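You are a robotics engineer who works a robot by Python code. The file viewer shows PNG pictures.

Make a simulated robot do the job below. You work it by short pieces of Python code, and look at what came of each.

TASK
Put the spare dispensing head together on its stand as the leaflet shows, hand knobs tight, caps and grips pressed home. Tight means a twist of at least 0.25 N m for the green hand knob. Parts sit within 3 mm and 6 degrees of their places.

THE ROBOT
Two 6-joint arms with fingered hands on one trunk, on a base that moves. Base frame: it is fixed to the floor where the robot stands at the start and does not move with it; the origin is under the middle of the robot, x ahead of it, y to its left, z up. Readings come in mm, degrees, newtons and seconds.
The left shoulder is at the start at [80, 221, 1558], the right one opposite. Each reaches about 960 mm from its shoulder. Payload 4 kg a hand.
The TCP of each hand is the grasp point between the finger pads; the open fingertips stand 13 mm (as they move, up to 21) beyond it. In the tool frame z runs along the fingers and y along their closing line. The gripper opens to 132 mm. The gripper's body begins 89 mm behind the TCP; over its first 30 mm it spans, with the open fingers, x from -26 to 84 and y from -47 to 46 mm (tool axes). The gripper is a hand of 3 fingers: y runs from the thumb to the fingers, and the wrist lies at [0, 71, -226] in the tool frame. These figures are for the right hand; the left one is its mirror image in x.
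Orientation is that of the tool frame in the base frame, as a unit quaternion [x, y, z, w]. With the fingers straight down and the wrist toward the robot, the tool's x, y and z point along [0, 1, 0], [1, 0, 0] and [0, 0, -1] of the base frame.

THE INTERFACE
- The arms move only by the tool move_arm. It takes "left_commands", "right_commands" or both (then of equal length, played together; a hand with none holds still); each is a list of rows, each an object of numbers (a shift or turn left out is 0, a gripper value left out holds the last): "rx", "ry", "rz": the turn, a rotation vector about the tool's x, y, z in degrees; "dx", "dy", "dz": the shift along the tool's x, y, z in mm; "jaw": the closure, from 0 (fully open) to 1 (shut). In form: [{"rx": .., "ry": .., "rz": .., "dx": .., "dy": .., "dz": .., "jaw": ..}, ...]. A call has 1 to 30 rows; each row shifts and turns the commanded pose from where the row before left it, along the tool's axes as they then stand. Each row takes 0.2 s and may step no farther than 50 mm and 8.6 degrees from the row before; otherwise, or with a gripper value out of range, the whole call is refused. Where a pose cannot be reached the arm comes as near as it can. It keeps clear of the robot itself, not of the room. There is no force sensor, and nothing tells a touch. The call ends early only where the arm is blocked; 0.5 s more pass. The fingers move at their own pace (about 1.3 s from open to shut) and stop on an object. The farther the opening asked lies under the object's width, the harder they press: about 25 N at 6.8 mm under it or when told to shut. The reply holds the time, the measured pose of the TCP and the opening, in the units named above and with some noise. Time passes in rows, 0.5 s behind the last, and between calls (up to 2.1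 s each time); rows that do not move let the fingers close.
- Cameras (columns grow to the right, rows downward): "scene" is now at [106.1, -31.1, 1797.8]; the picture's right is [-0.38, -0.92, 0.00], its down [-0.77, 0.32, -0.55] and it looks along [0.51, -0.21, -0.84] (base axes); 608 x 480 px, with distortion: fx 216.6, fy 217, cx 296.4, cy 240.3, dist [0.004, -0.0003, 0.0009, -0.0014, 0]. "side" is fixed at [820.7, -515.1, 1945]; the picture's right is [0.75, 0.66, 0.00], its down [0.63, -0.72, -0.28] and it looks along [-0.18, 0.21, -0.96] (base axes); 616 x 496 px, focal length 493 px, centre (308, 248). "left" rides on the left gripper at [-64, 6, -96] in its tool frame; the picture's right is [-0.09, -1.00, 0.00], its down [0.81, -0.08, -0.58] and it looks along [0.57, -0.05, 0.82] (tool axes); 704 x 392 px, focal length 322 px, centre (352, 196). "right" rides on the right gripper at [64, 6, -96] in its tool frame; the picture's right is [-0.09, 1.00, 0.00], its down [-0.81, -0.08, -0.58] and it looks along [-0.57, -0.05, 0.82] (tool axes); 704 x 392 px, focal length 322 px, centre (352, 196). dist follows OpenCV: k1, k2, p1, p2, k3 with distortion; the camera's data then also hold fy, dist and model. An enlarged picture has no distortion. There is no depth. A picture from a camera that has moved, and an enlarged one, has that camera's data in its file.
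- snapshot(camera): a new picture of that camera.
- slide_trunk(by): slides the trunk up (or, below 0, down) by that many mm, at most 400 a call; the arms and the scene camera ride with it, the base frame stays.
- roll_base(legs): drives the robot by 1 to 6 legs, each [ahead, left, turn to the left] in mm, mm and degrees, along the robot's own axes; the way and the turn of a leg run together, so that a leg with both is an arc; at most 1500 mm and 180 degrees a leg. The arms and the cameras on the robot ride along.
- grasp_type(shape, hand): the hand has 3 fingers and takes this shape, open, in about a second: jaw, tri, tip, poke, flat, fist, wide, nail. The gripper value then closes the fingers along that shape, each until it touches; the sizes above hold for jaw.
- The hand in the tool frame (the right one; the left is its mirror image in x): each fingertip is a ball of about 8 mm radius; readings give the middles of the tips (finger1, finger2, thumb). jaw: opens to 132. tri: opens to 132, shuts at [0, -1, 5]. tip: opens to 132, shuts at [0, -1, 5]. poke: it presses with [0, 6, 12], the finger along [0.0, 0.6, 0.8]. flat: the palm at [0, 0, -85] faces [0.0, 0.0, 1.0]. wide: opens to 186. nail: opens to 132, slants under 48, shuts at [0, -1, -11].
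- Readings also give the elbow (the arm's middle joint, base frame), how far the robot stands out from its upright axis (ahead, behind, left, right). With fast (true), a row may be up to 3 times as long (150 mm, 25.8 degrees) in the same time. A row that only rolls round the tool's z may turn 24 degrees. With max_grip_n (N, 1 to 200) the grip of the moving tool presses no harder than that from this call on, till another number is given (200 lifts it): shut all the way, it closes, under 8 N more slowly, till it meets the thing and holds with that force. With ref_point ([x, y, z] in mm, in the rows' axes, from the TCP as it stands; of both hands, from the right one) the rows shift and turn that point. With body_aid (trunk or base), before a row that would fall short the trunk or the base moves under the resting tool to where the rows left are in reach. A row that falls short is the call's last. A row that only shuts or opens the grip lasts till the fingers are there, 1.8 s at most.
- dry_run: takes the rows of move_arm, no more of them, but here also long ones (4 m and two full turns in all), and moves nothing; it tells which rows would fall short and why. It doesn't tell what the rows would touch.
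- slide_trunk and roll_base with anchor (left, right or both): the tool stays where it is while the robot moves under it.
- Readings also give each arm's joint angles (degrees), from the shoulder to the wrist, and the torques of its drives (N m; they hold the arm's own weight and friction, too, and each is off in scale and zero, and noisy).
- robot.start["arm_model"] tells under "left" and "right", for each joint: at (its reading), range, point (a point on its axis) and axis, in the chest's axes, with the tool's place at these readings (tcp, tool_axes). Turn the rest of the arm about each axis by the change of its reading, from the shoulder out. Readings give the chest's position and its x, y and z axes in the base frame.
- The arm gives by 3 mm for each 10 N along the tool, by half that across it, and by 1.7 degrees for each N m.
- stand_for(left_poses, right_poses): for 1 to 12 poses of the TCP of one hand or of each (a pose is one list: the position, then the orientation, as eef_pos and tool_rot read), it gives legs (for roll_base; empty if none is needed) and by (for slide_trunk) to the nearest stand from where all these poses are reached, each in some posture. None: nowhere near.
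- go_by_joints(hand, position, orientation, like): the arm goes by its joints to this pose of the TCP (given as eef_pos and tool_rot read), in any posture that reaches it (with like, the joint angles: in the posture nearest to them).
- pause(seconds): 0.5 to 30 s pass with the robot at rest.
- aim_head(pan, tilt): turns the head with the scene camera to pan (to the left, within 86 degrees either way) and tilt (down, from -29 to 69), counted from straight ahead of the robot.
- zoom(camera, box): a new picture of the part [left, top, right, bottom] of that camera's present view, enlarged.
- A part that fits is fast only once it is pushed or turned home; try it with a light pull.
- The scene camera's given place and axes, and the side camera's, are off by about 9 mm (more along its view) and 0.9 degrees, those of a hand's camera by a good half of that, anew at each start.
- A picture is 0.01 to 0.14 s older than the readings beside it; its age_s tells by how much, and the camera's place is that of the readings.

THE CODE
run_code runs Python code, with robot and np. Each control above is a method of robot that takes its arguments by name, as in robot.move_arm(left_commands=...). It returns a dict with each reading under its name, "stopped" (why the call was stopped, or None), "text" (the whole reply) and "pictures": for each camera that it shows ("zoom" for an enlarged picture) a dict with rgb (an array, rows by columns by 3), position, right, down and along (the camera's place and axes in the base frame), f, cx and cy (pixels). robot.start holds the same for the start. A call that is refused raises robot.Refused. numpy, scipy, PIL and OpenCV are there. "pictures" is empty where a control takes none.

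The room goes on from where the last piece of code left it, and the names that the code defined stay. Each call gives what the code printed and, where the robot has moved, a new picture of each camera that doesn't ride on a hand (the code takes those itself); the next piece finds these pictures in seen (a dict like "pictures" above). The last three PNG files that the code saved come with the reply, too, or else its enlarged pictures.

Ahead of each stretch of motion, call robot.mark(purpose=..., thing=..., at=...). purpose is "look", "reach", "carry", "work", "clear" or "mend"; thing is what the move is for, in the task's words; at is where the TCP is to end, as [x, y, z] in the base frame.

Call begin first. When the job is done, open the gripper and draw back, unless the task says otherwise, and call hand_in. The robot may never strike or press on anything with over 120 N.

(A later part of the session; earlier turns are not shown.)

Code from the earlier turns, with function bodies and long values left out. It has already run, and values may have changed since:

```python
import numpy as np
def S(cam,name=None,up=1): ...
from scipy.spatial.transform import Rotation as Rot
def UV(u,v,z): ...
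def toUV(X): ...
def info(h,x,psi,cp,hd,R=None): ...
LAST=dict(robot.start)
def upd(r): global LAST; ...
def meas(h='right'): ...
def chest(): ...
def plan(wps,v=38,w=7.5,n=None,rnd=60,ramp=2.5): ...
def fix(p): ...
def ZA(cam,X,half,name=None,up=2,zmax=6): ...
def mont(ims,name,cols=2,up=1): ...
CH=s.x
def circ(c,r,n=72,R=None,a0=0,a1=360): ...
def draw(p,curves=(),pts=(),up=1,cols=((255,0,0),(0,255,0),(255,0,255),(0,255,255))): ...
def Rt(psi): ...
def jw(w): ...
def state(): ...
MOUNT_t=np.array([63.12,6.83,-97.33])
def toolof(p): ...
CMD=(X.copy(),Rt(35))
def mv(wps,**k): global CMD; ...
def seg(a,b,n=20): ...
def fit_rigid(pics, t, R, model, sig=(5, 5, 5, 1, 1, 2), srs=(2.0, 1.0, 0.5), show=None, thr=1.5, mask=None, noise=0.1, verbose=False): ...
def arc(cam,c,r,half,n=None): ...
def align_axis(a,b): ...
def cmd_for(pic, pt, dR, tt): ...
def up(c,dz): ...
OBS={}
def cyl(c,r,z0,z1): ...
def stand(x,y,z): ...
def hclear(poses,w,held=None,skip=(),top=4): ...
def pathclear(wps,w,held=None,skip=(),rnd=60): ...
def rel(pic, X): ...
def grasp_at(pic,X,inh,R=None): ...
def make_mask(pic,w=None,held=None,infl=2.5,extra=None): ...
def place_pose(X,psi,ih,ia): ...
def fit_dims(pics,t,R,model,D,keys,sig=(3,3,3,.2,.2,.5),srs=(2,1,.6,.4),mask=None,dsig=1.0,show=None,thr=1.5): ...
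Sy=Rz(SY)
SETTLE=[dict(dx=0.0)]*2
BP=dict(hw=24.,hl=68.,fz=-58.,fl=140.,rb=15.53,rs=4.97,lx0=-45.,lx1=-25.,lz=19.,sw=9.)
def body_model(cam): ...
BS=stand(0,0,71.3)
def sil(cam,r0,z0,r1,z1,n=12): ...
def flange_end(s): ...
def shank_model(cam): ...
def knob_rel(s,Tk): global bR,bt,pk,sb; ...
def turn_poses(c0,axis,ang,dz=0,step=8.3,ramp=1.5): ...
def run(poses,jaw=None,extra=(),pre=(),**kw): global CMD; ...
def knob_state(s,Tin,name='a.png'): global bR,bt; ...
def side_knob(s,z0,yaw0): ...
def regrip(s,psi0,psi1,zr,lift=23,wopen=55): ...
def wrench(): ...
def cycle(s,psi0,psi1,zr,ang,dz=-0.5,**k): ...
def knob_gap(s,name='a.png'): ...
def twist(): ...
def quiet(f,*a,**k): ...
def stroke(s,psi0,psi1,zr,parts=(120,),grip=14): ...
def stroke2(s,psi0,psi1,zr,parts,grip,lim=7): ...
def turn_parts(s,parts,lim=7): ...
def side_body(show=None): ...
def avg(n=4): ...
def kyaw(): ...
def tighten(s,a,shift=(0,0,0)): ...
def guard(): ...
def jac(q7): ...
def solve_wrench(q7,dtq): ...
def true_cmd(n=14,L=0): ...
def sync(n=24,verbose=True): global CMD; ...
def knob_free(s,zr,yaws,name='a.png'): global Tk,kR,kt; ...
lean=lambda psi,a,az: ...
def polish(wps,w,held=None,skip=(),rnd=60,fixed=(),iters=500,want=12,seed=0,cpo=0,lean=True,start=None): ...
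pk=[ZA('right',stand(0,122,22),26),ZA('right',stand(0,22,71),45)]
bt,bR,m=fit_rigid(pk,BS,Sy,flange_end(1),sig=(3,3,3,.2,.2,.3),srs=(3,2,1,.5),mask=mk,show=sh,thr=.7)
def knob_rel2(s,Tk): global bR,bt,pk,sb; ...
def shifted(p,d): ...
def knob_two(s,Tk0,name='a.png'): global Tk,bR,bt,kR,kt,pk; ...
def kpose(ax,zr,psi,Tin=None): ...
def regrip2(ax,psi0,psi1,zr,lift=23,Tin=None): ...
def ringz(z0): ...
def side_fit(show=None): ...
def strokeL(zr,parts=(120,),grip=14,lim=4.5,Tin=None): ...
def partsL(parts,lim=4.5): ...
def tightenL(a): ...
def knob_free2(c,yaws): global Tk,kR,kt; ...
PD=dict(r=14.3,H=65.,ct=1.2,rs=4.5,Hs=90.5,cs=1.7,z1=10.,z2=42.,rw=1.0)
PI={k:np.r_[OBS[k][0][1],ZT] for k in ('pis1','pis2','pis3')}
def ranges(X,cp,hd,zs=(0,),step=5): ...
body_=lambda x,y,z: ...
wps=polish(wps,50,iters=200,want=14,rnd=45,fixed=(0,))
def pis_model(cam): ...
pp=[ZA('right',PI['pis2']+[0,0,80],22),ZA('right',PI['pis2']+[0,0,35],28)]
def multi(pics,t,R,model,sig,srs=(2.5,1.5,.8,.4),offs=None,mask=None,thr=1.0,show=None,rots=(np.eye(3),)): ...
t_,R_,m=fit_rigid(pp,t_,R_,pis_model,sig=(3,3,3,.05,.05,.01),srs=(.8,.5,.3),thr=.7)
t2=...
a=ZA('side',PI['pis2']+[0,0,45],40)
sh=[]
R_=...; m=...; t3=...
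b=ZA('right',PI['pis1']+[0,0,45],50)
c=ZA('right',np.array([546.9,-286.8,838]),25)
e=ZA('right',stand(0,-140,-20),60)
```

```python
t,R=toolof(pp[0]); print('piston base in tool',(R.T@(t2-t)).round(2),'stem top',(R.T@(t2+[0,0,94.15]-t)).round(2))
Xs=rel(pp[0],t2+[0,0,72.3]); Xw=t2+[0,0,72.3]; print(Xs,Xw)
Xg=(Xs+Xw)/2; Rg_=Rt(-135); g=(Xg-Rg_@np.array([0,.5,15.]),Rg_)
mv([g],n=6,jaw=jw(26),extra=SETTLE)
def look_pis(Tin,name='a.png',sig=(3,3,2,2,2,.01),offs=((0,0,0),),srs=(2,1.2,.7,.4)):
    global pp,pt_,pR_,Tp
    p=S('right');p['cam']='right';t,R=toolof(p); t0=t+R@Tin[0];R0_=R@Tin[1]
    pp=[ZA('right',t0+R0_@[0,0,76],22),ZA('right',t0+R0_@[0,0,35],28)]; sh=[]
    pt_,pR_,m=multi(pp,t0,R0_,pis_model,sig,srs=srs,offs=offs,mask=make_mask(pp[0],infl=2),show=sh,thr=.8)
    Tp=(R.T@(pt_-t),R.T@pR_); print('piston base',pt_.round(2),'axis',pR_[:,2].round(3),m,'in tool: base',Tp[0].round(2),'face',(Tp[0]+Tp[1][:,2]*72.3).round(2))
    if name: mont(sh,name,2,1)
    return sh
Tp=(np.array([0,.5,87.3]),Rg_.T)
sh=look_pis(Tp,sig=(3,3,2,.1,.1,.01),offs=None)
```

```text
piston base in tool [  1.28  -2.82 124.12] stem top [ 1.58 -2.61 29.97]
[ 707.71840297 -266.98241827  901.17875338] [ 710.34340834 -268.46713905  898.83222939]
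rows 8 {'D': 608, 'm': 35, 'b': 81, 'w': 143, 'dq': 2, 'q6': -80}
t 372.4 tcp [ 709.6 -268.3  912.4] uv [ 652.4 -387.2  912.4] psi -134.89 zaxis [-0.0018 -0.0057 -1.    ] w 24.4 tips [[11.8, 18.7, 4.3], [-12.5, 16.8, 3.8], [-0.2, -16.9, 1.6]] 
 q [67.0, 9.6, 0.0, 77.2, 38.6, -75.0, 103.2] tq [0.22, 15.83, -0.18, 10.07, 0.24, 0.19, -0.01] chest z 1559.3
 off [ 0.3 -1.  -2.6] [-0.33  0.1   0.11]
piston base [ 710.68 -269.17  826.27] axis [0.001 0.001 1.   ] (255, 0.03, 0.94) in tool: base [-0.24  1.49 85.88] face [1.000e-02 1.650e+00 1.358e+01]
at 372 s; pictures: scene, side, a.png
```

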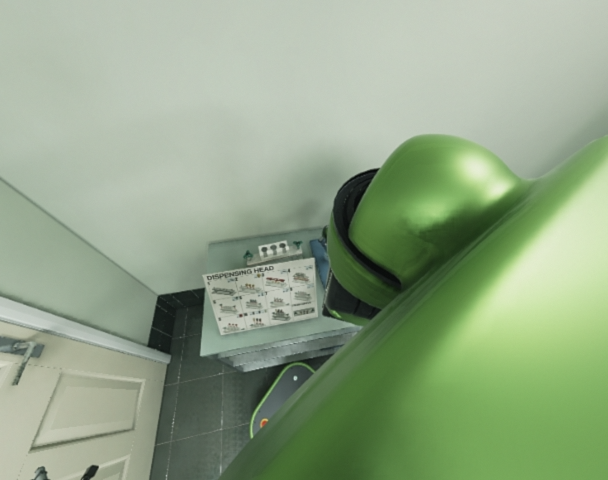

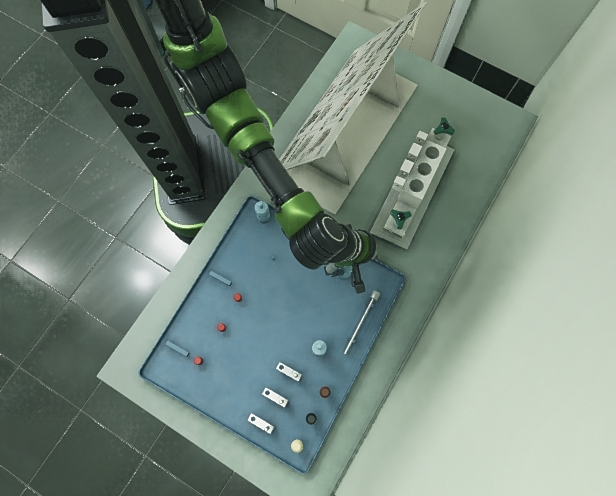

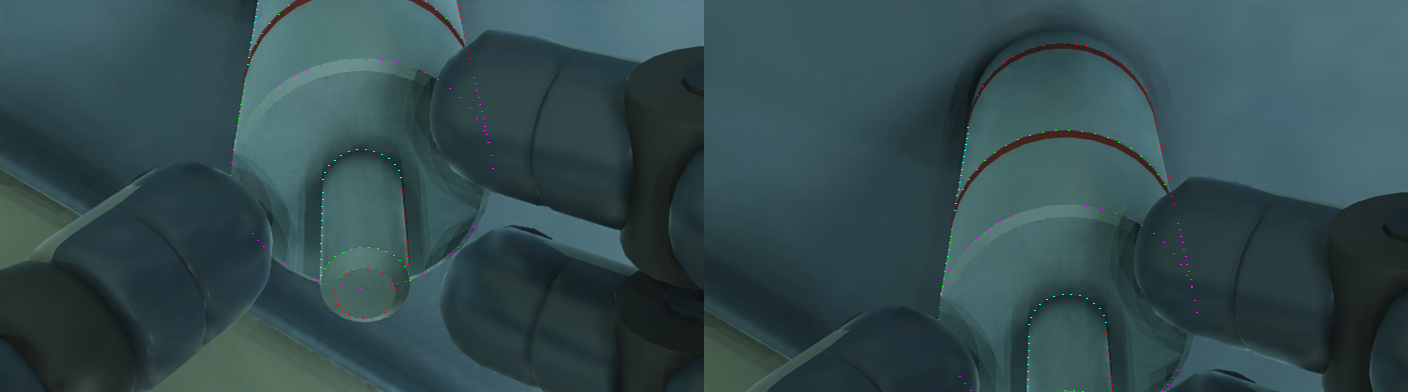

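```python
sync(); c=up(CMD,-14.3)
run(plan([CMD,c],38,7.5,3,60,1.0),pre=[dict(jaw=jw(41))],extra=[dict(dx=0.0),dict(jaw=1.0)],max_grip_n=12)
sync(); Tp=(np.array([0,1.5,71.3]),CMD[1].T); sh=look_pis(Tp,name=None,sig=(2,2,2,2,2,.01))
robot.mark(purpose='carry',thing='first blue piston',at=[float(x) for x in body_(0,44,14)])
mont(sh,'a.png',2,1)
```

```text
sync n 24 rms 0.96 drift [-0.03 -0.4  -0.02] [-0.03 -0.18  0.04] meas-cmd [ 0.31 -0.58 -2.58 -0.3   0.29  0.07]
rows 6 {'D': 618, 'm': 40, 'b': 78, 'w': 143, 'dq': 2, 'q6': -74}
t 375.5 tcp [ 709.9 -268.6  901.2] uv [ 652.6 -387.6  901.2] psi -134.89 zaxis [-0.0018 -0.0057 -1.    ] w 23.1 tips [[11.5, 17.5, 4.6], [-12.7, 20.4, 5.4], [0.2, -20.1, 4.4]] 
 q [66.9, 10.1, 0.0, 74.6, 38.9, -73.3, 101.9] tq [0.08, 16.4, -0.11, 9.8, 0.26, 0.24, -0.02] chest z 1559.3
 off [ 0.6 -0.9  0.5] [-0.3   0.29  0.07]
sync n 24 rms 0.95 drift [0.   0.27 0.06] [-0.09  0.26 -0.07] meas-cmd [ 0.61 -1.15  0.45 -0.21  0.02  0.15]
piston base [ 709.7  -268.66  826.66] axis [0.007 0.007 1.   ] (232, 0.031, 0.94) in tool: base [-1.81  2.   73.44] face [-1.27  1.56  1.15]
at 376 s; pictures: scene, side, a.png
```

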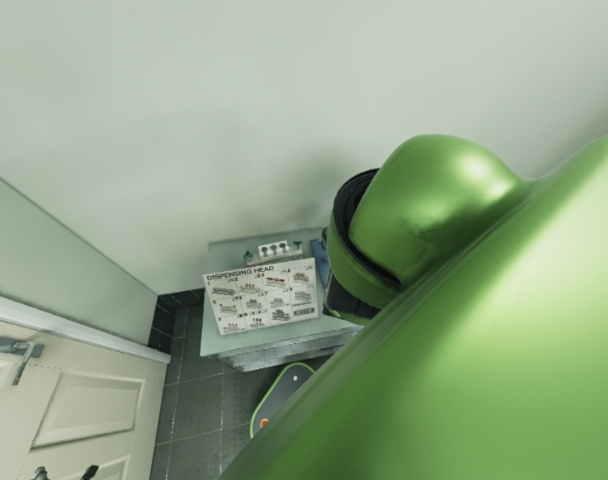

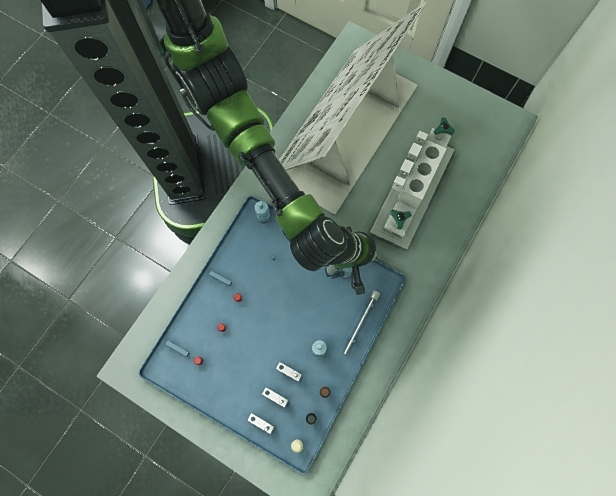

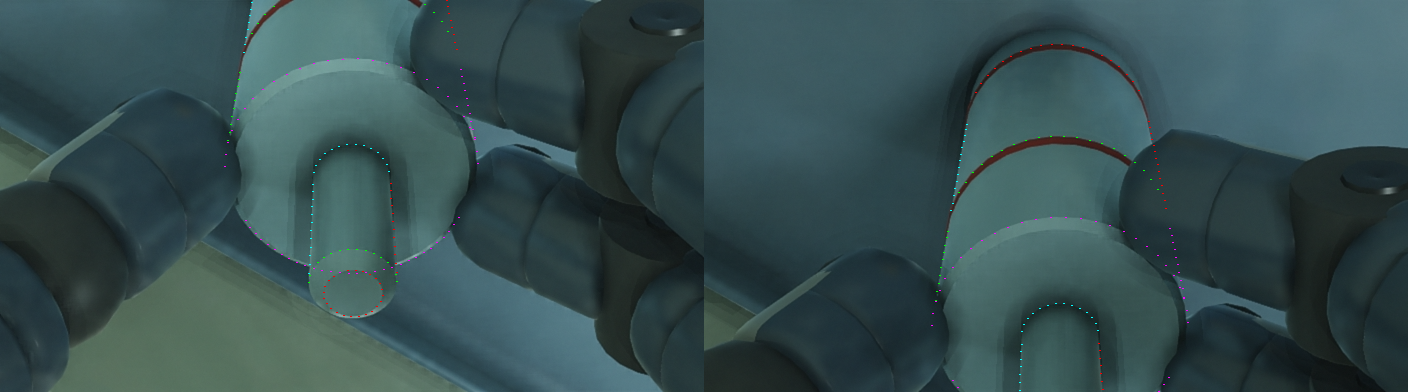

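```python
del OBS['pis2']
mv([up(CMD,45)],n=4,extra=SETTLE)
sh=look_pis(Tp,sig=(2,2,2,3,3,.01)); print(LAST['right_width'])
def pis_held(Tp): return np.array([[*(Tp[0]+Tp[1][:,2]*z),r] for z,r in ((8,16),(20,16),(35,16),(50,16),(62,16),(88,6))])
def pis_pose(y,zb,psi,Tp,x=0):
    return place_pose(body_(x,y,zb),psi,Tp[0],Tp[1][:,2])
hov=pis_pose(44,12,-90,Tp,0.5)
wps=[(UV(660,-340,1030),Rt(-128)),(UV(705,-200,1048),Rt(-108)),(UV(695,-110,1045),Rt(-94)),hov]
wps=polish(wps,24,held=pis_held(Tp),iters=250,want=13); print(pathclear(wps,24,held=pis_held(Tp))); mv(wps,dry=True)
```

```text
rows 6 {'D': 614, 'm': 36, 'b': 79, 'w': 143, 'dq': 3, 'q6': -79}
t 376.9 tcp [ 710.1 -268.5  945.5] uv [ 652.8 -387.5  945.5] psi -134.89 zaxis [-0.0018 -0.0057 -1.    ] w 22.5 tips [[11.7, 17.5, 3.9], [-11.7, 19.6, 4.2], [-0.3, -19.2, 4.5]] 
 q [66.9, 9.0, 0.0, 83.5, 37.8, -79.4, 106.8] tq [0.14, 16.89, -0.12, 10.06, 0.3, 0.19, 0.02] chest z 1559.3
 off [ 0.8 -1.  -0.2] [-0.21  0.02  0.15]
piston base [ 710.82 -267.88  870.5 ] axis [-0.012  0.01   1.   ] (227, 0.029, 0.92) in tool: base [-0.65  1.35 73.46] face [-1.44  1.49  1.16]
22.5
polish viol 0.0 [([675.0, -312.0, 1028.0], -111, 1), ([699.0, -198.0, 1048.0], -104, 0), ([692.0, -109.0, 1042.0], -94, 0), ([686.0, -76.0, 1033.0], -90, 1)]
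[('body', 4.0), ('knobR', 17.0), ('tray', 36.8), ('knobL', 45.8)]
rows 12 {'D': 585, 'm': 18, 'b': 69, 'w': 77, 'dq': 6, 'q6': -97}
every row is in reach
at 377 s; pictures: scene, side, a.png
```

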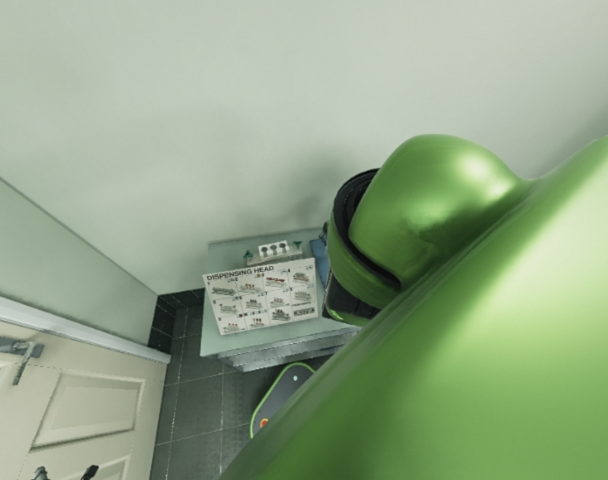

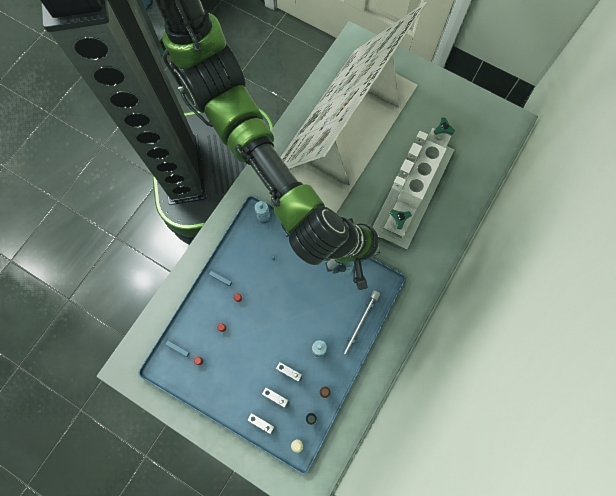

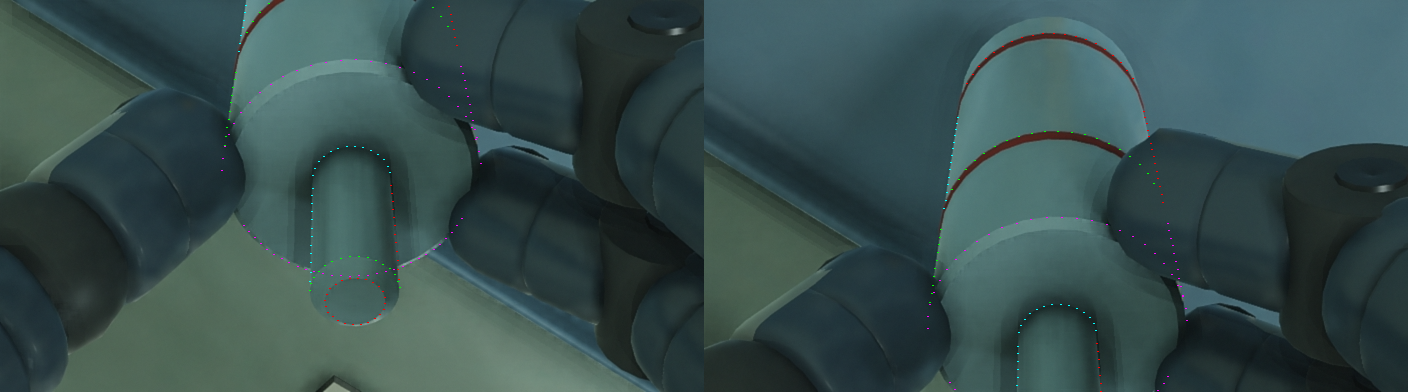

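```python
mv(wps,v=34,extra=SETTLE); sync()
PLACED=[]
def top_model(cam):
    g_=BP;hw,hl,x0,x1,lz,sw=[g_[k] for k in('hw','hl','lx0','lx1','lz','sw')]
    C=[circ((0,y,0),g_['rb'],60) for y in(44,0,-44) if y not in PLACED]+[seg((hw,-hl+2,0),(hw,hl-2,0),60)]
    for s in(1,-1): C+=[seg((-20,s*hl,0),(hw-2,s*hl,0),20)]
    for a,b in[(-hl,-44-sw),(-44+sw,-sw),(sw,44-sw),(44+sw,hl)]:
        C+=[seg((x0,a+1.5,lz),(x0,b-1.5,lz),10),seg((x1,a+1.5,lz),(x1,b-1.5,lz),10),seg((x0+1.5,a,lz),(x1-1.5,a,lz),10),seg((x0+1.5,b,lz),(x1-1.5,b,lz),10)]
    return C
def look_top(y,heldS,extra=None,show=None,t0=None):
    global pk,bt,bR
    pk=[ZA('right',body_(5,y,0),26),ZA('right',body_(-10,y+(-35 if y>=0 else 35),8),45),ZA('right',body_(-10,y+(20 if y>=0 else -20),8),45)]
    mk=make_mask(pk[0],held=heldS,infl=1.5,extra=extra)
    bt,bR,m=multi(pk,BS+[1,0,0] if t0 is None else t0,Sy,top_model,(3,3,3,.25,.25,.4),srs=(3,2,1,.5),mask=mk,show=show,thr=.7,offs=[(0,0,0),(3,-1,0),(-2,2,0)])
    print('body',(Sy.T@(bt-BS)).round(2),Rot.from_matrix(bR).as_euler('ZXY',degrees=True).round(2),m); return m
def placed_spheres(): return [[*body_(0,y,z),r] for y in PLACED for z,r in ((5,17),(12,16),(22,6),(31,6))] or None
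def pis_rel(y):
    sh=look_pis(Tp,name=None,sig=(1.5,1.5,1.5,2,2,.01)); sh2=[]
    look_top(y,pis_held(Tp),placed_spheres(),sh2)
    d=bR.T@(pt_-bt)-[0,y,0]; print('piston base over bore',d.round(2),'axis',(bR.T@pR_[:,2]).round(4))
    mont([sh[1],sh2[0],sh2[1],sh2[2]],'a.png',2,1); return d
d=pis_rel(44)
```

```text
rows 15 {'D': 585, 'm': 18, 'b': 69, 'w': 77, 'dq': 6, 'q6': -97}
t 380.1 tcp [ 691.1   43.6 1032.8] uv [ 688.2  -76.8 1032.8] psi -90.11 zaxis [-6.e-03 -5.e-04 -1.e+00] w 22.5 tips [[11.7, 17.5, 3.9], [-11.7, 19.6, 4.2], [-0.3, -19.2, 4.5]] 
 q [30.0, 18.0, 0.0, 85.9, 39.2, -93.4, 108.1] tq [-0.18, 20.49, -0.17, 9.86, 0.33, 0.32, 0.03] chest z 1560.5
 off [ 1.8 -0.2  0.2] [ 0.19 -0.26 -0.11]
sync n 24 rms 1.0 drift [-0.57 -0.02 -0.01] [ 0.08 -0.19 -0.01] meas-cmd [ 2.4  -0.19  0.23  0.12 -0.07 -0.1 ]
piston base [690.28  43.29 958.45] axis [-0.01  -0.007  1.   ] (203, 0.041, 0.95) in tool: base [-0.41  1.27 73.53] face [-1.41  1.53  1.24]
body [ 3.84  0.16 -0.12] [14.41  0.05 -0.03] (419, 0.055, 0.92)
piston base over bore [-0.75  0.48 11.39] axis [-0.0105 -0.0037  0.9999]
at 380 s; pictures: scene, side, a.png
```

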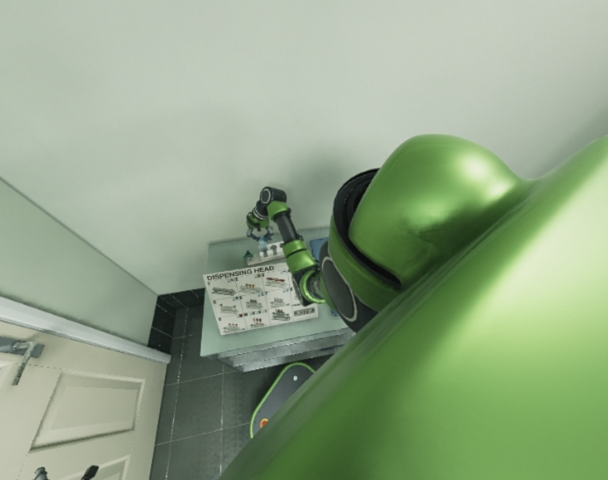

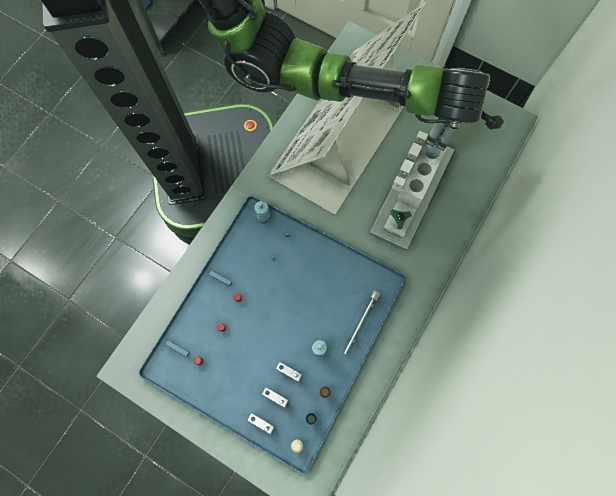

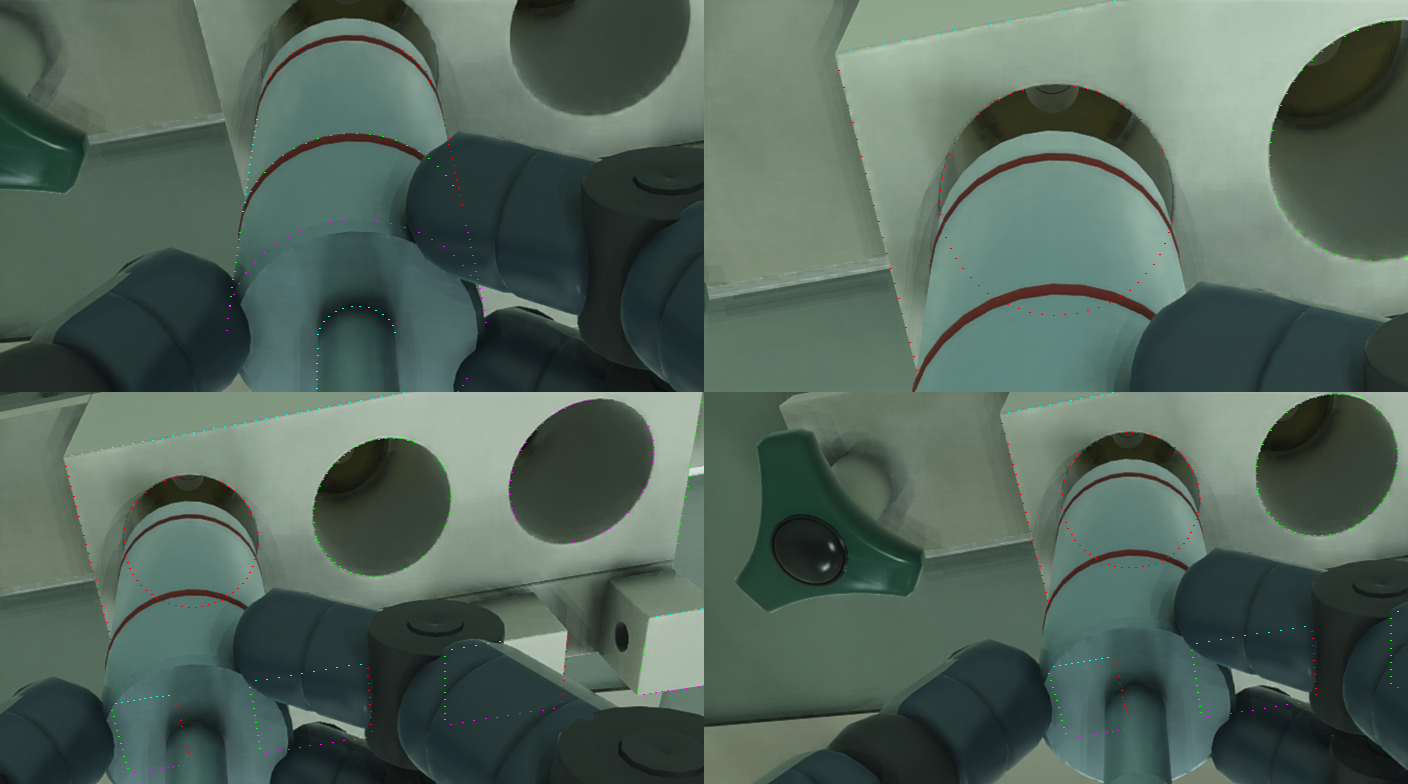

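```python
def pis_to(y,zb,hy=0.5):
    c=cmd_for(pk[0],pt_,align_axis(pR_[:,2],bR[:,2]),bt+bR@[0,y,zb]); h=meas()[0]-CMD[0]; h[2]=0
    return (c[0]+hy*h,c[1])
c=pis_to(44,2.5); print((c[0]-CMD[0]).round(2)); mv([c],n=2,extra=SETTLE); sync(); tq_free=np.array(LAST['right_joint torques'])
d=pis_rel(44)
```

```text
[ 2.7   0.06 -8.91]
rows 4 {'D': 589, 'm': 22, 'b': 67, 'w': 81, 'dq': 1, 'q6': -93}
t 381.0 tcp [ 693.1   44.1 1025. ] uv [ 690.3  -76.7 1025. ] psi -90.1 zaxis [-0.0169 -0.0135 -0.9998] w 22.5 tips [[11.7, 17.5, 3.9], [-11.7, 19.6, 4.2], [-0.3, -19.2, 4.5]] 
 q [29.9, 18.7, 0.0, 83.5, 38.9, -92.6, 107.5] tq [0.28, 20.13, -0.08, 10.42, 0.27, 0.28, -0.02] chest z 1560.5
 off [1.7 0.2 1.3] [-0.27  0.03 -0.1 ]
sync n 24 rms 1.02 drift [0.09 0.17 0.31] [0.03 0.16 0.01] meas-cmd [ 1.62  0.08  1.03 -0.3  -0.13 -0.11]
piston base [691.86  42.51 949.88] axis [0.002 0.003 1.   ] (205, 0.037, 0.98) in tool: base [-0.39  1.27 73.53] face [-1.41  1.52  1.24]
body [ 3.88 -0.72  0.78] [14.49 -0.03  0.1 ] (307, 0.054, 0.99)
piston base over bore [0.6  0.2  1.99] axis [0.001  0.0017 1.    ]
at 381 s; pictures: scene, side, a.png
```

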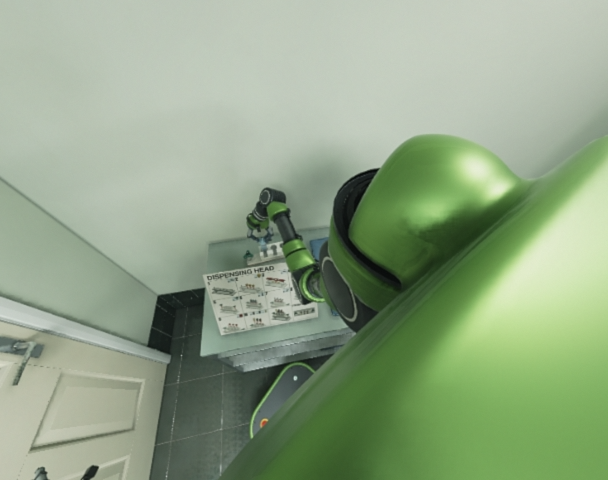

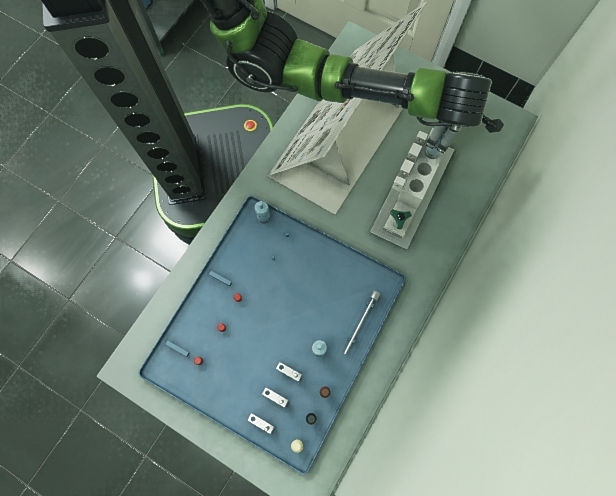

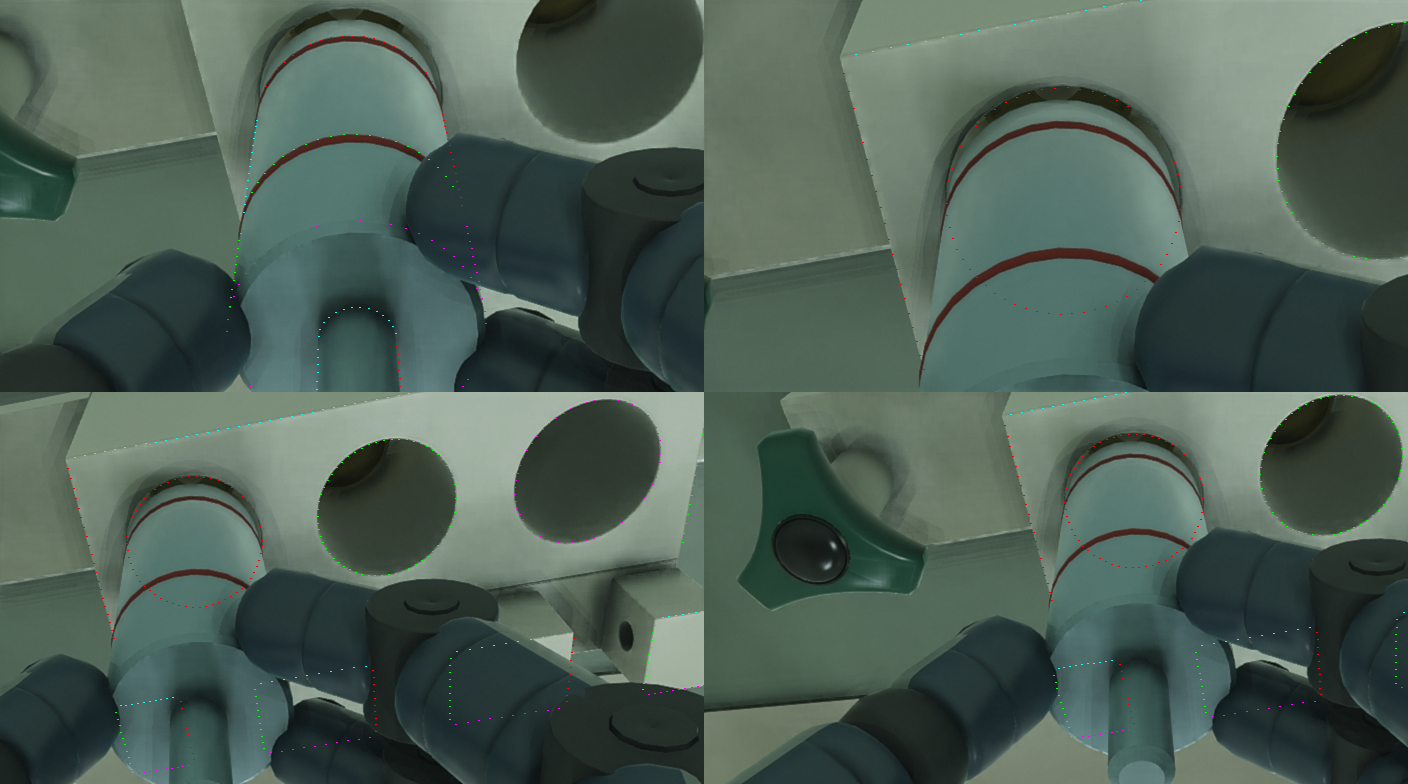

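```python
mv([(CMD[0]+Sy@[-0.3,-0.1,-16],CMD[1])],n=4,extra=SETTLE); sync()
d=pis_rel(44); print(solve_wrench(LAST['right_joint angles'],np.array(LAST['right_joint torques'])-tq_free)[0])
print(hclear([up(CMD,-41)],23,top=3),hclear([up(CMD,-41)],34,top=3))
```

```text
rows 6 {'D': 597, 'm': 23, 'b': 62, 'w': 80, 'dq': 1, 'q6': -92}
t 382.8 tcp [ 691.7   44.7 1008.4] uv [ 689.   -75.9 1008.4] psi -89.99 zaxis [-0.0152 -0.0094 -0.9998] w 9.8 tips [[11.9, 8.4, 2.7], [-12.0, 9.0, 3.1], [-0.1, -6.3, 0.6]] 
 q [30.0, 18.4, 0.0, 81.2, 38.9, -90.6, 105.8] tq [0.12, 19.95, -0.02, 9.78, 0.26, 0.22, 0.0] chest z 1560.5
 off [0.5 0.8 0.4] [-0.06 -0.22 -0.  ]
sync n 24 rms 1.47 drift [-0.3  -0.14 -0.65] [0.22 0.22 0.01] meas-cmd [ 0.78  0.98  1.09 -0.28 -0.44 -0.01]
piston base [691.06  43.6  933.81] axis [ 0.011 -0.026  1.   ] (87, 0.091, 0.68) in tool: base [-1.18  0.   73.83] face [-1.8   2.41  1.57]
body [4.15 0.32 0.85] [ 1.446e+01 -2.300e-01 -1.000e-02] (315, 0.054, 0.98)
piston base over bore [ -0.2    0.47 -14.  ] axis [ 0.0048 -0.0316  0.9995]
[-0.21 -0.24  1.17 -0.   -0.   -0.  ]
[('body', 4.5), ('knobL', 34.5), ('stand', 69.3)] [('body', 4.2), ('knobL', 30.6), ('stand', 65.7)]
at 383 s; pictures: scene, side, a.png
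```

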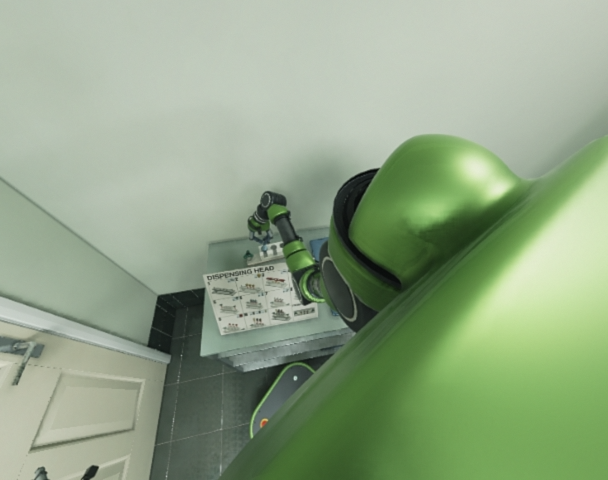

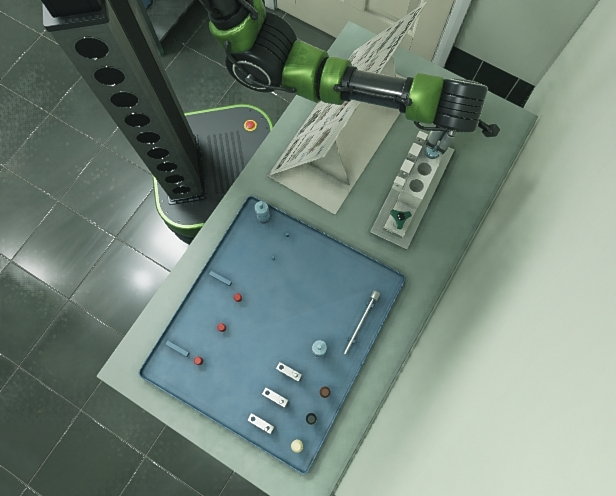

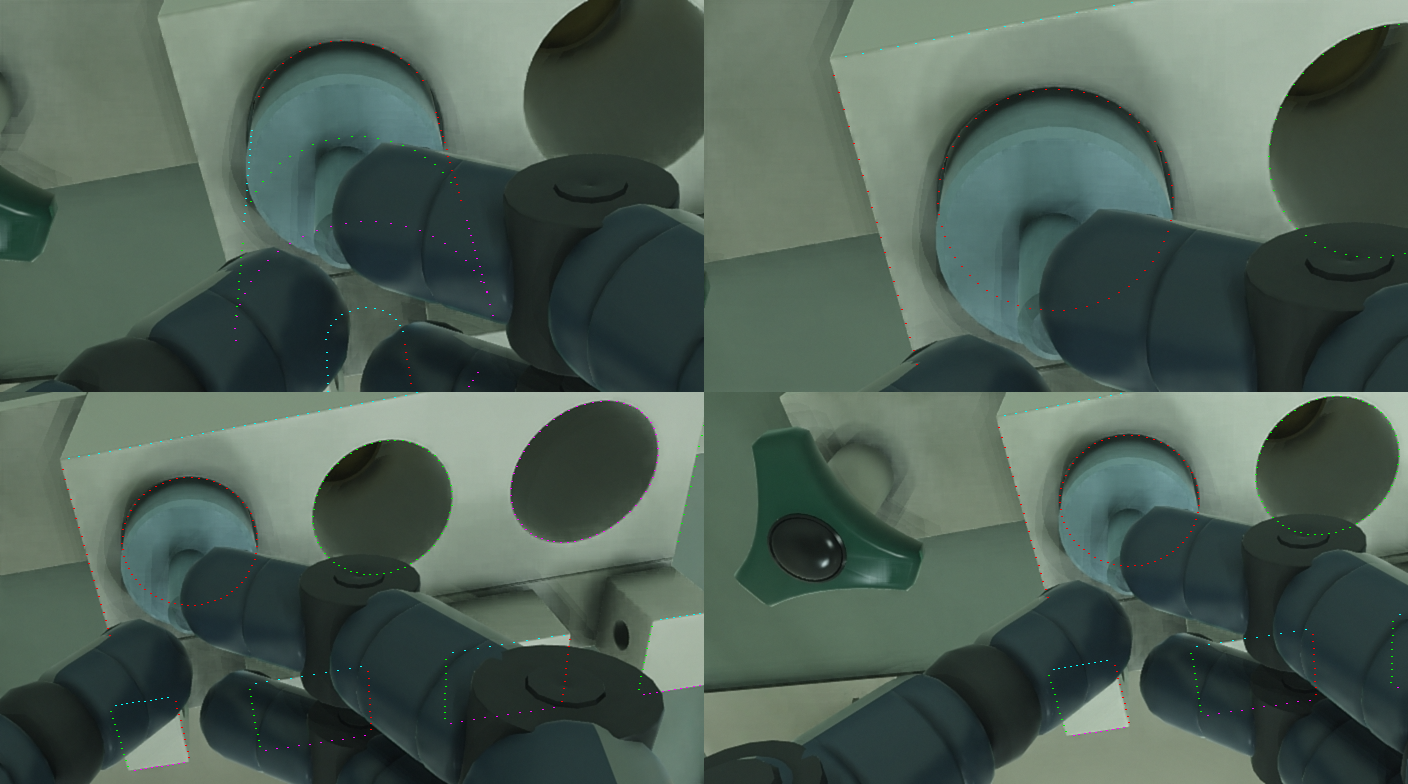

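```python
def pis_top_model(cam):
    g=PD; r=g['r']; a=np.degrees(np.arctan2(cam[1],cam[0]))
    return [circ((0,0,g['Hs']),g['rs']-g['cs'],24),arc(cam,(0,0,g['Hs']-g['cs']),g['rs'],85,16),arc(cam,(0,0,g['H']-g['ct']),r,85),arc(cam,(0,0,g['H']),g['rs'],80,14),circ((0,0,g['H']),r-g['ct'],30,None,a+115,a+245)]+sil(cam,g['rs'],g['H']+2,g['rs'],g['Hs']-3,12)
def pis_seat(y,z0s=(-62,-59,-56),name='a.png'):
    g=ZA('right',body_(0,y,16),24); sh=[]; t0=bt+bR@[0,y,0]
    t,R,m=multi([g],t0,bR,pis_top_model,(.4,.4,3,.3,.3,.01),offs=[(0,0,z) for z in z0s],mask=make_mask(g,infl=2),show=sh,thr=.7)
    d=bR.T@(t-t0); print('hand: piston base',d.round(2),'top face',round(d[2]+72.3,2),m)
    mont([sh[0],ZA('side',body_(0,y,16),40)['rgb'][50:442]],name,2,1); return d
d=pis_seat(44); side_fit()
```

```text
hand: piston base [  0.13   0.31 -58.35] top face 13.95 (72, 0.04, 0.93)
side body [ 0.45 -0.19 -0.02] [14.4  -0.17  0.03] (521, 0.061, 0.94)
at 383 s; pictures: a.png
```

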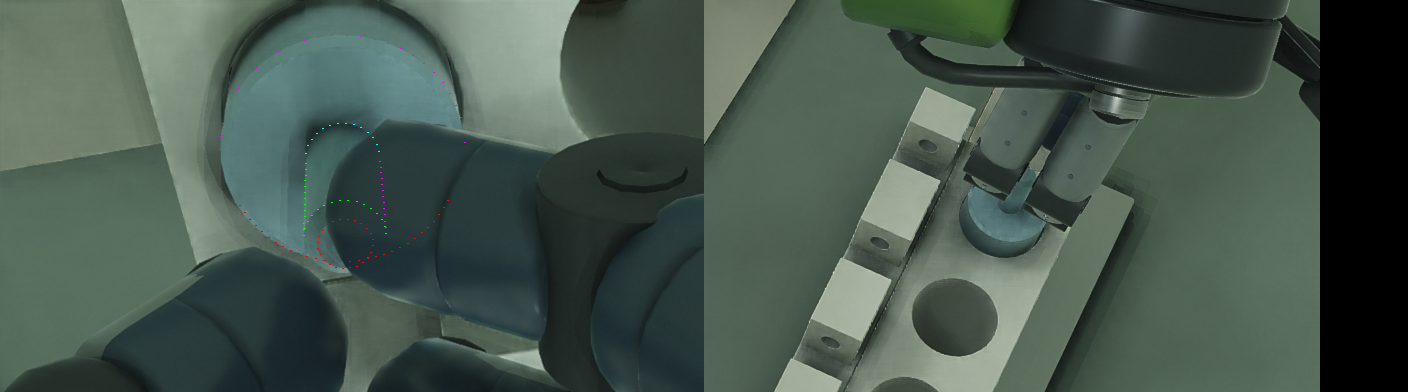

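```python
PLACED=[44]; OBS['pL']=[cyl(body_(0,44,0),15,BS[2],BS[2]+14),cyl(body_(0,44,0),4.5,BS[2],BS[2]+36)]
cp,hd=chest()
for k in ('pis3','pis1'):
    print(k,ranges(np.r_[PI[k][:2],894],cp,hd,(0,45,80),5))
    for psi in (-120,-135,-150,-165): print(psi,info('right',toUV(np.r_[PI[k][:2],894]),psi,cp,hd),hclear([(np.r_[PI[k][:2],894],Rt(psi))],42,skip=(k,),top=2))
```

```text
pis3 [(-200, -145), (75, 135), (155, 200)]
-120 unreach [('lev1', 18.2), ('pin', 45.2)]
-135 D719 q[82, 42, 21, 44, -67, 75] board195 wall108 [('lev1', 23.1), ('pin', 42.2)]
-150 D705 q[82, 34, 37, 43, -62, 92] board168 wall123 [('lev1', 32.0), ('pin', 40.6)]
-165 D692 q[81, 29, 45, 40, -55, 108] board151 wall118 [('pin', 40.8), ('lev1', 41.6)]
pis1 [(-200, -110), (70, 140), (160, 200)]
-120 D509 q[87, -19, 102, 39, -95, 74] board49 wall365 [('tray', 53.0), ('bar', 130.5)]
-135 D500 q[88, -21, 104, 40, -85, 85] board56 wall377 [('tray', 53.0), ('bar', 134.6)]
-150 D492 q[87, -24, 106, 40, -75, 96] board58 wall392 [('tray', 53.0), ('bar', 141.1)]
-165 D484 q[85, -27, 108, 38, -63, 110] board58 wall388 [('tray', 53.0), ('bar', 147.8)]
at 383 s; pictures: none, as the robot has not moved
```

```python
def hover_pis(k,psi,wps0,pol=150):
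    global hov,pp,pt_
    hov=(np.r_[PI[k][:2]+[2,-1],940],Rt(psi))
    wps=polish(wps0+[hov],42,iters=pol,want=14,fixed=(0,),rnd=45); print(pathclear(wps,42,rnd=45))
    robot.mark(purpose='reach',thing='blue piston',at=[float(x) for x in np.r_[PI[k][:2],894]])
    mv(wps,rnd=45,jaw=jw(44),extra=SETTLE); sync()
    c=np.r_[PI[k][:2]+[2,-1],826.5]; pp=[ZA('right',c+[0,0,80],22),ZA('right',c+[0,0,35],28)]; sh=[]
    offs=[(x,y,0) for x in(-3,0,3) for y in(-3,0,3)]
    t_,R_,m=multi(pp,c,np.eye(3),pis_model,(3,3,.7,.05,.05,.01),offs=offs,mask=make_mask(pp[0],infl=2))
    pt_,R_,m=fit_rigid(pp,t_,R_,pis_model,sig=(3,3,3,.1,.1,.01),srs=(.8,.5,.3),thr=.7,mask=make_mask(pp[0],infl=2),show=sh)
    t,R=toolof(pp[0]); print('piston',pt_.round(2),m,'face in tool',(R.T@(pt_+[0,0,72.3]-t)).round(2)); mont(sh,'a.png',2,1)
hover_pis('pis3',-152,[(CMD[0]+[0,0,14],CMD[1]),(UV(690,-300,1010),Rt(-122)),(UV(688,-520,970),Rt(-148))])
```

```text
polish viol 0.0 [([688.0, -77.0, 1021.0], -90, 1), ([690.0, -267.0, 997.0], -119, 0), ([691.0, -513.0, 955.0], -147, 0), ([689.0, -567.0, 940.0], -152, 0)]
[('pis3', 14.3), ('pL', 21.5), ('body', 27.3), ('knobR', 42.0)]
rows 18 {'D': 677, 'm': 23, 'b': 64, 'w': 81, 'dq': 7, 'q6': -92}
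t 387.4 tcp [ 776.7 -438.3  944.4] uv [ 689.  -566.3  944.4] psi -151.78 zaxis [ 0.0027 -0.0035 -1.    ] w 43.3 tips [[12.6, 30.2, 4.8], [-12.3, 29.9, 5.2], [0.3, -30.5, 3.9]] 
 q [81.4, 28.5, 0.0, 55.1, 38.9, -70.7, 103.0] tq [-0.34, 22.73, -0.15, 9.98, 0.2, 0.27, 0.03] chest z 1559.3
 off [-0.1  0.6  4.4] [-0.2  -0.16  0.22]
sync n 24 rms 0.94 drift [ 0.93 -0.15  3.86] [-0.22 -0.24 -0.02] meas-cmd [-1.07  0.78  0.54  0.02  0.08  0.25]
piston [ 780.95 -438.41  827.99] (357, 0.045, 0.96) face in tool [ 6.20e-01 -3.00e-02  4.47e+01]
at 387 s; pictures: scene, side, a.png
```

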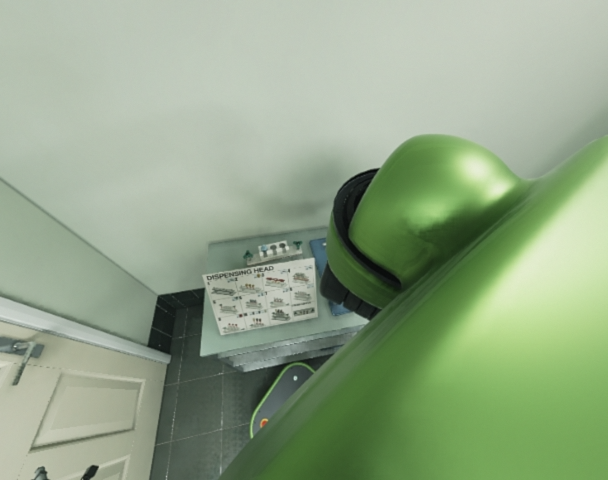

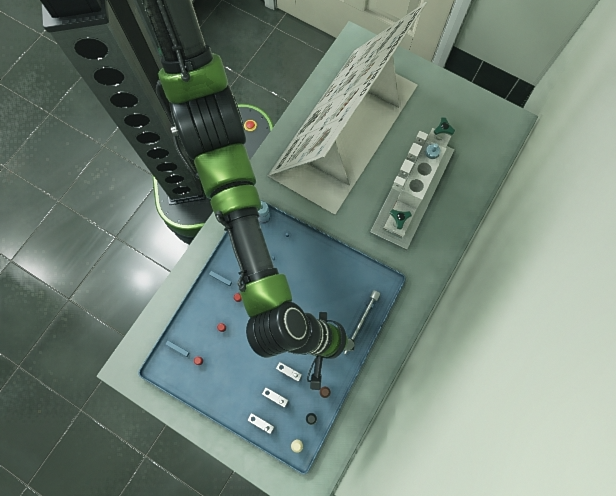

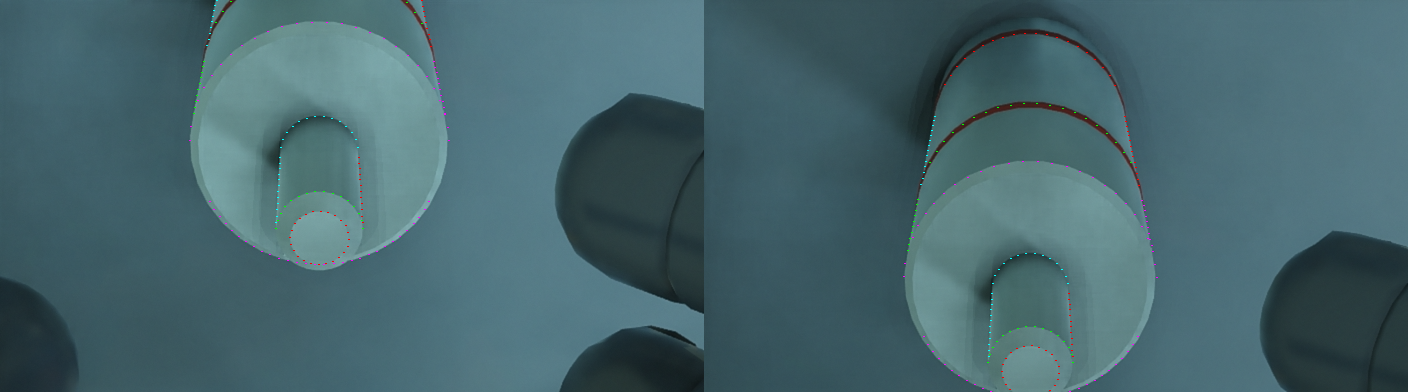

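```python
p=S('right');p['cam']='right'; t,R=toolof(p); tz,Rz_=toolof(pp[0]); m_=meas()
print(t,tz,m_[0],(m_[1].T@(t-m_[0])).round(2),np.degrees(Rot.from_matrix(m_[1].T@R).as_rotvec()).round(2)); print(MOUNT_t,m_[1].T@(p['position']-m_[0]),CH)
r=robot.snapshot(camera='right'); print(r['text'][:700])
```

```text
[ 780.31115181 -437.68763289  944.98981731] [ 780.31115181 -437.68763289  944.98981731] [ 776.7 -438.3  944.4] [ 1.75 -3.22 -0.58] [0.04 0.19 0.07]
[ 63.12   6.83 -97.33] [ 64.54930737   3.75618328 -98.11227245] [-0.42699926  1.18350561 -5.65995089 -0.36004237  0.51975302  0.59016625]
taken
at 387 s; pictures: none, as the robot has not moved
```

```python
def grab_pis(k,lift=45):
    global Tp
    g=grasp_at(pp[0],pt_+[0,0,72.3],(0,1.5,-5.5)); h=meas()[0]-CMD[0]; g=(g[0]+np.r_[h[:2]*.5,0],g[1])
    mv([g],v=22,extra=[dict(dx=0.0),dict(jaw=1.0)],max_grip_n=12); quiet(sync)
    Tp=(np.array([0,1.5,67.]),CMD[1].T); look_pis(Tp,name=None,sig=(2,2,2,2,2,.01))
    robot.mark(purpose='carry',thing='blue piston',at=[float(x) for x in body_(0,TY,14)]); del OBS[k]
    mv([up(CMD,lift)],n=4,extra=SETTLE); look_pis(Tp,sig=(2,2,2,3,3,.01)); print(LAST['right_width'])
TY=-44; grab_pis('pis3')
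```

```text
rows 7 {'D': 704, 'm': 26, 'b': 163, 'w': 118, 'dq': 6, 'q6': -69}
t 390.4 tcp [ 778.9 -438.1  892.7] uv [ 691.2 -566.5  892.7] psi -151.78 zaxis [ 0.0019 -0.0053 -1.    ] w 22.6 tips [[12.3, 18.6, 5.4], [-12.1, 19.9, 5.3], [-0.1, -19.4, 4.0]] 
 q [81.3, 33.3, 0.0, 37.7, 42.5, -61.1, 94.1] tq [-0.07, 24.59, -0.14, 9.4, 0.26, 0.13, 0.0] chest z 1559.3
 off [-0.1  0.3 -1. ] [-0.09  0.13  0.25]
piston base [ 779.86 -439.64  826.  ] axis [-0.014 -0.019  1.   ] (255, 0.045, 0.89) in tool: base [-4.000e-02  9.300e-01  6.553e+01] face [ 0.81  2.71 -6.75]
rows 6 {'D': 701, 'm': 26, 'b': 164, 'w': 118, 'dq': 6, 'q6': -69}
t 391.8 tcp [ 777.2 -437.8  938.8] uv [ 689.6 -565.9  938.8] psi -151.78 zaxis [ 0.0027 -0.0035 -1.    ] w 23.0 tips [[12.3, 18.6, 5.4], [-12.1, 19.9, 5.3], [-0.1, -19.4, 4.0]] 
 q [81.4, 28.7, 0.0, 53.6, 39.2, -69.7, 102.1] tq [0.27, 24.52, -0.13, 10.09, 0.25, 0.14, 0.03] chest z 1559.3
 off [-1.8  0.9  0.5] [0.03 0.06 0.09]
piston base [ 778.1  -440.15  871.77] axis [-0.009 -0.004  1.   ] (256, 0.041, 0.92) in tool: base [ 0.33  1.4  65.38] face [ 0.64  2.2  -6.91]
23.0
at 392 s; pictures: scene, side, a.png
```

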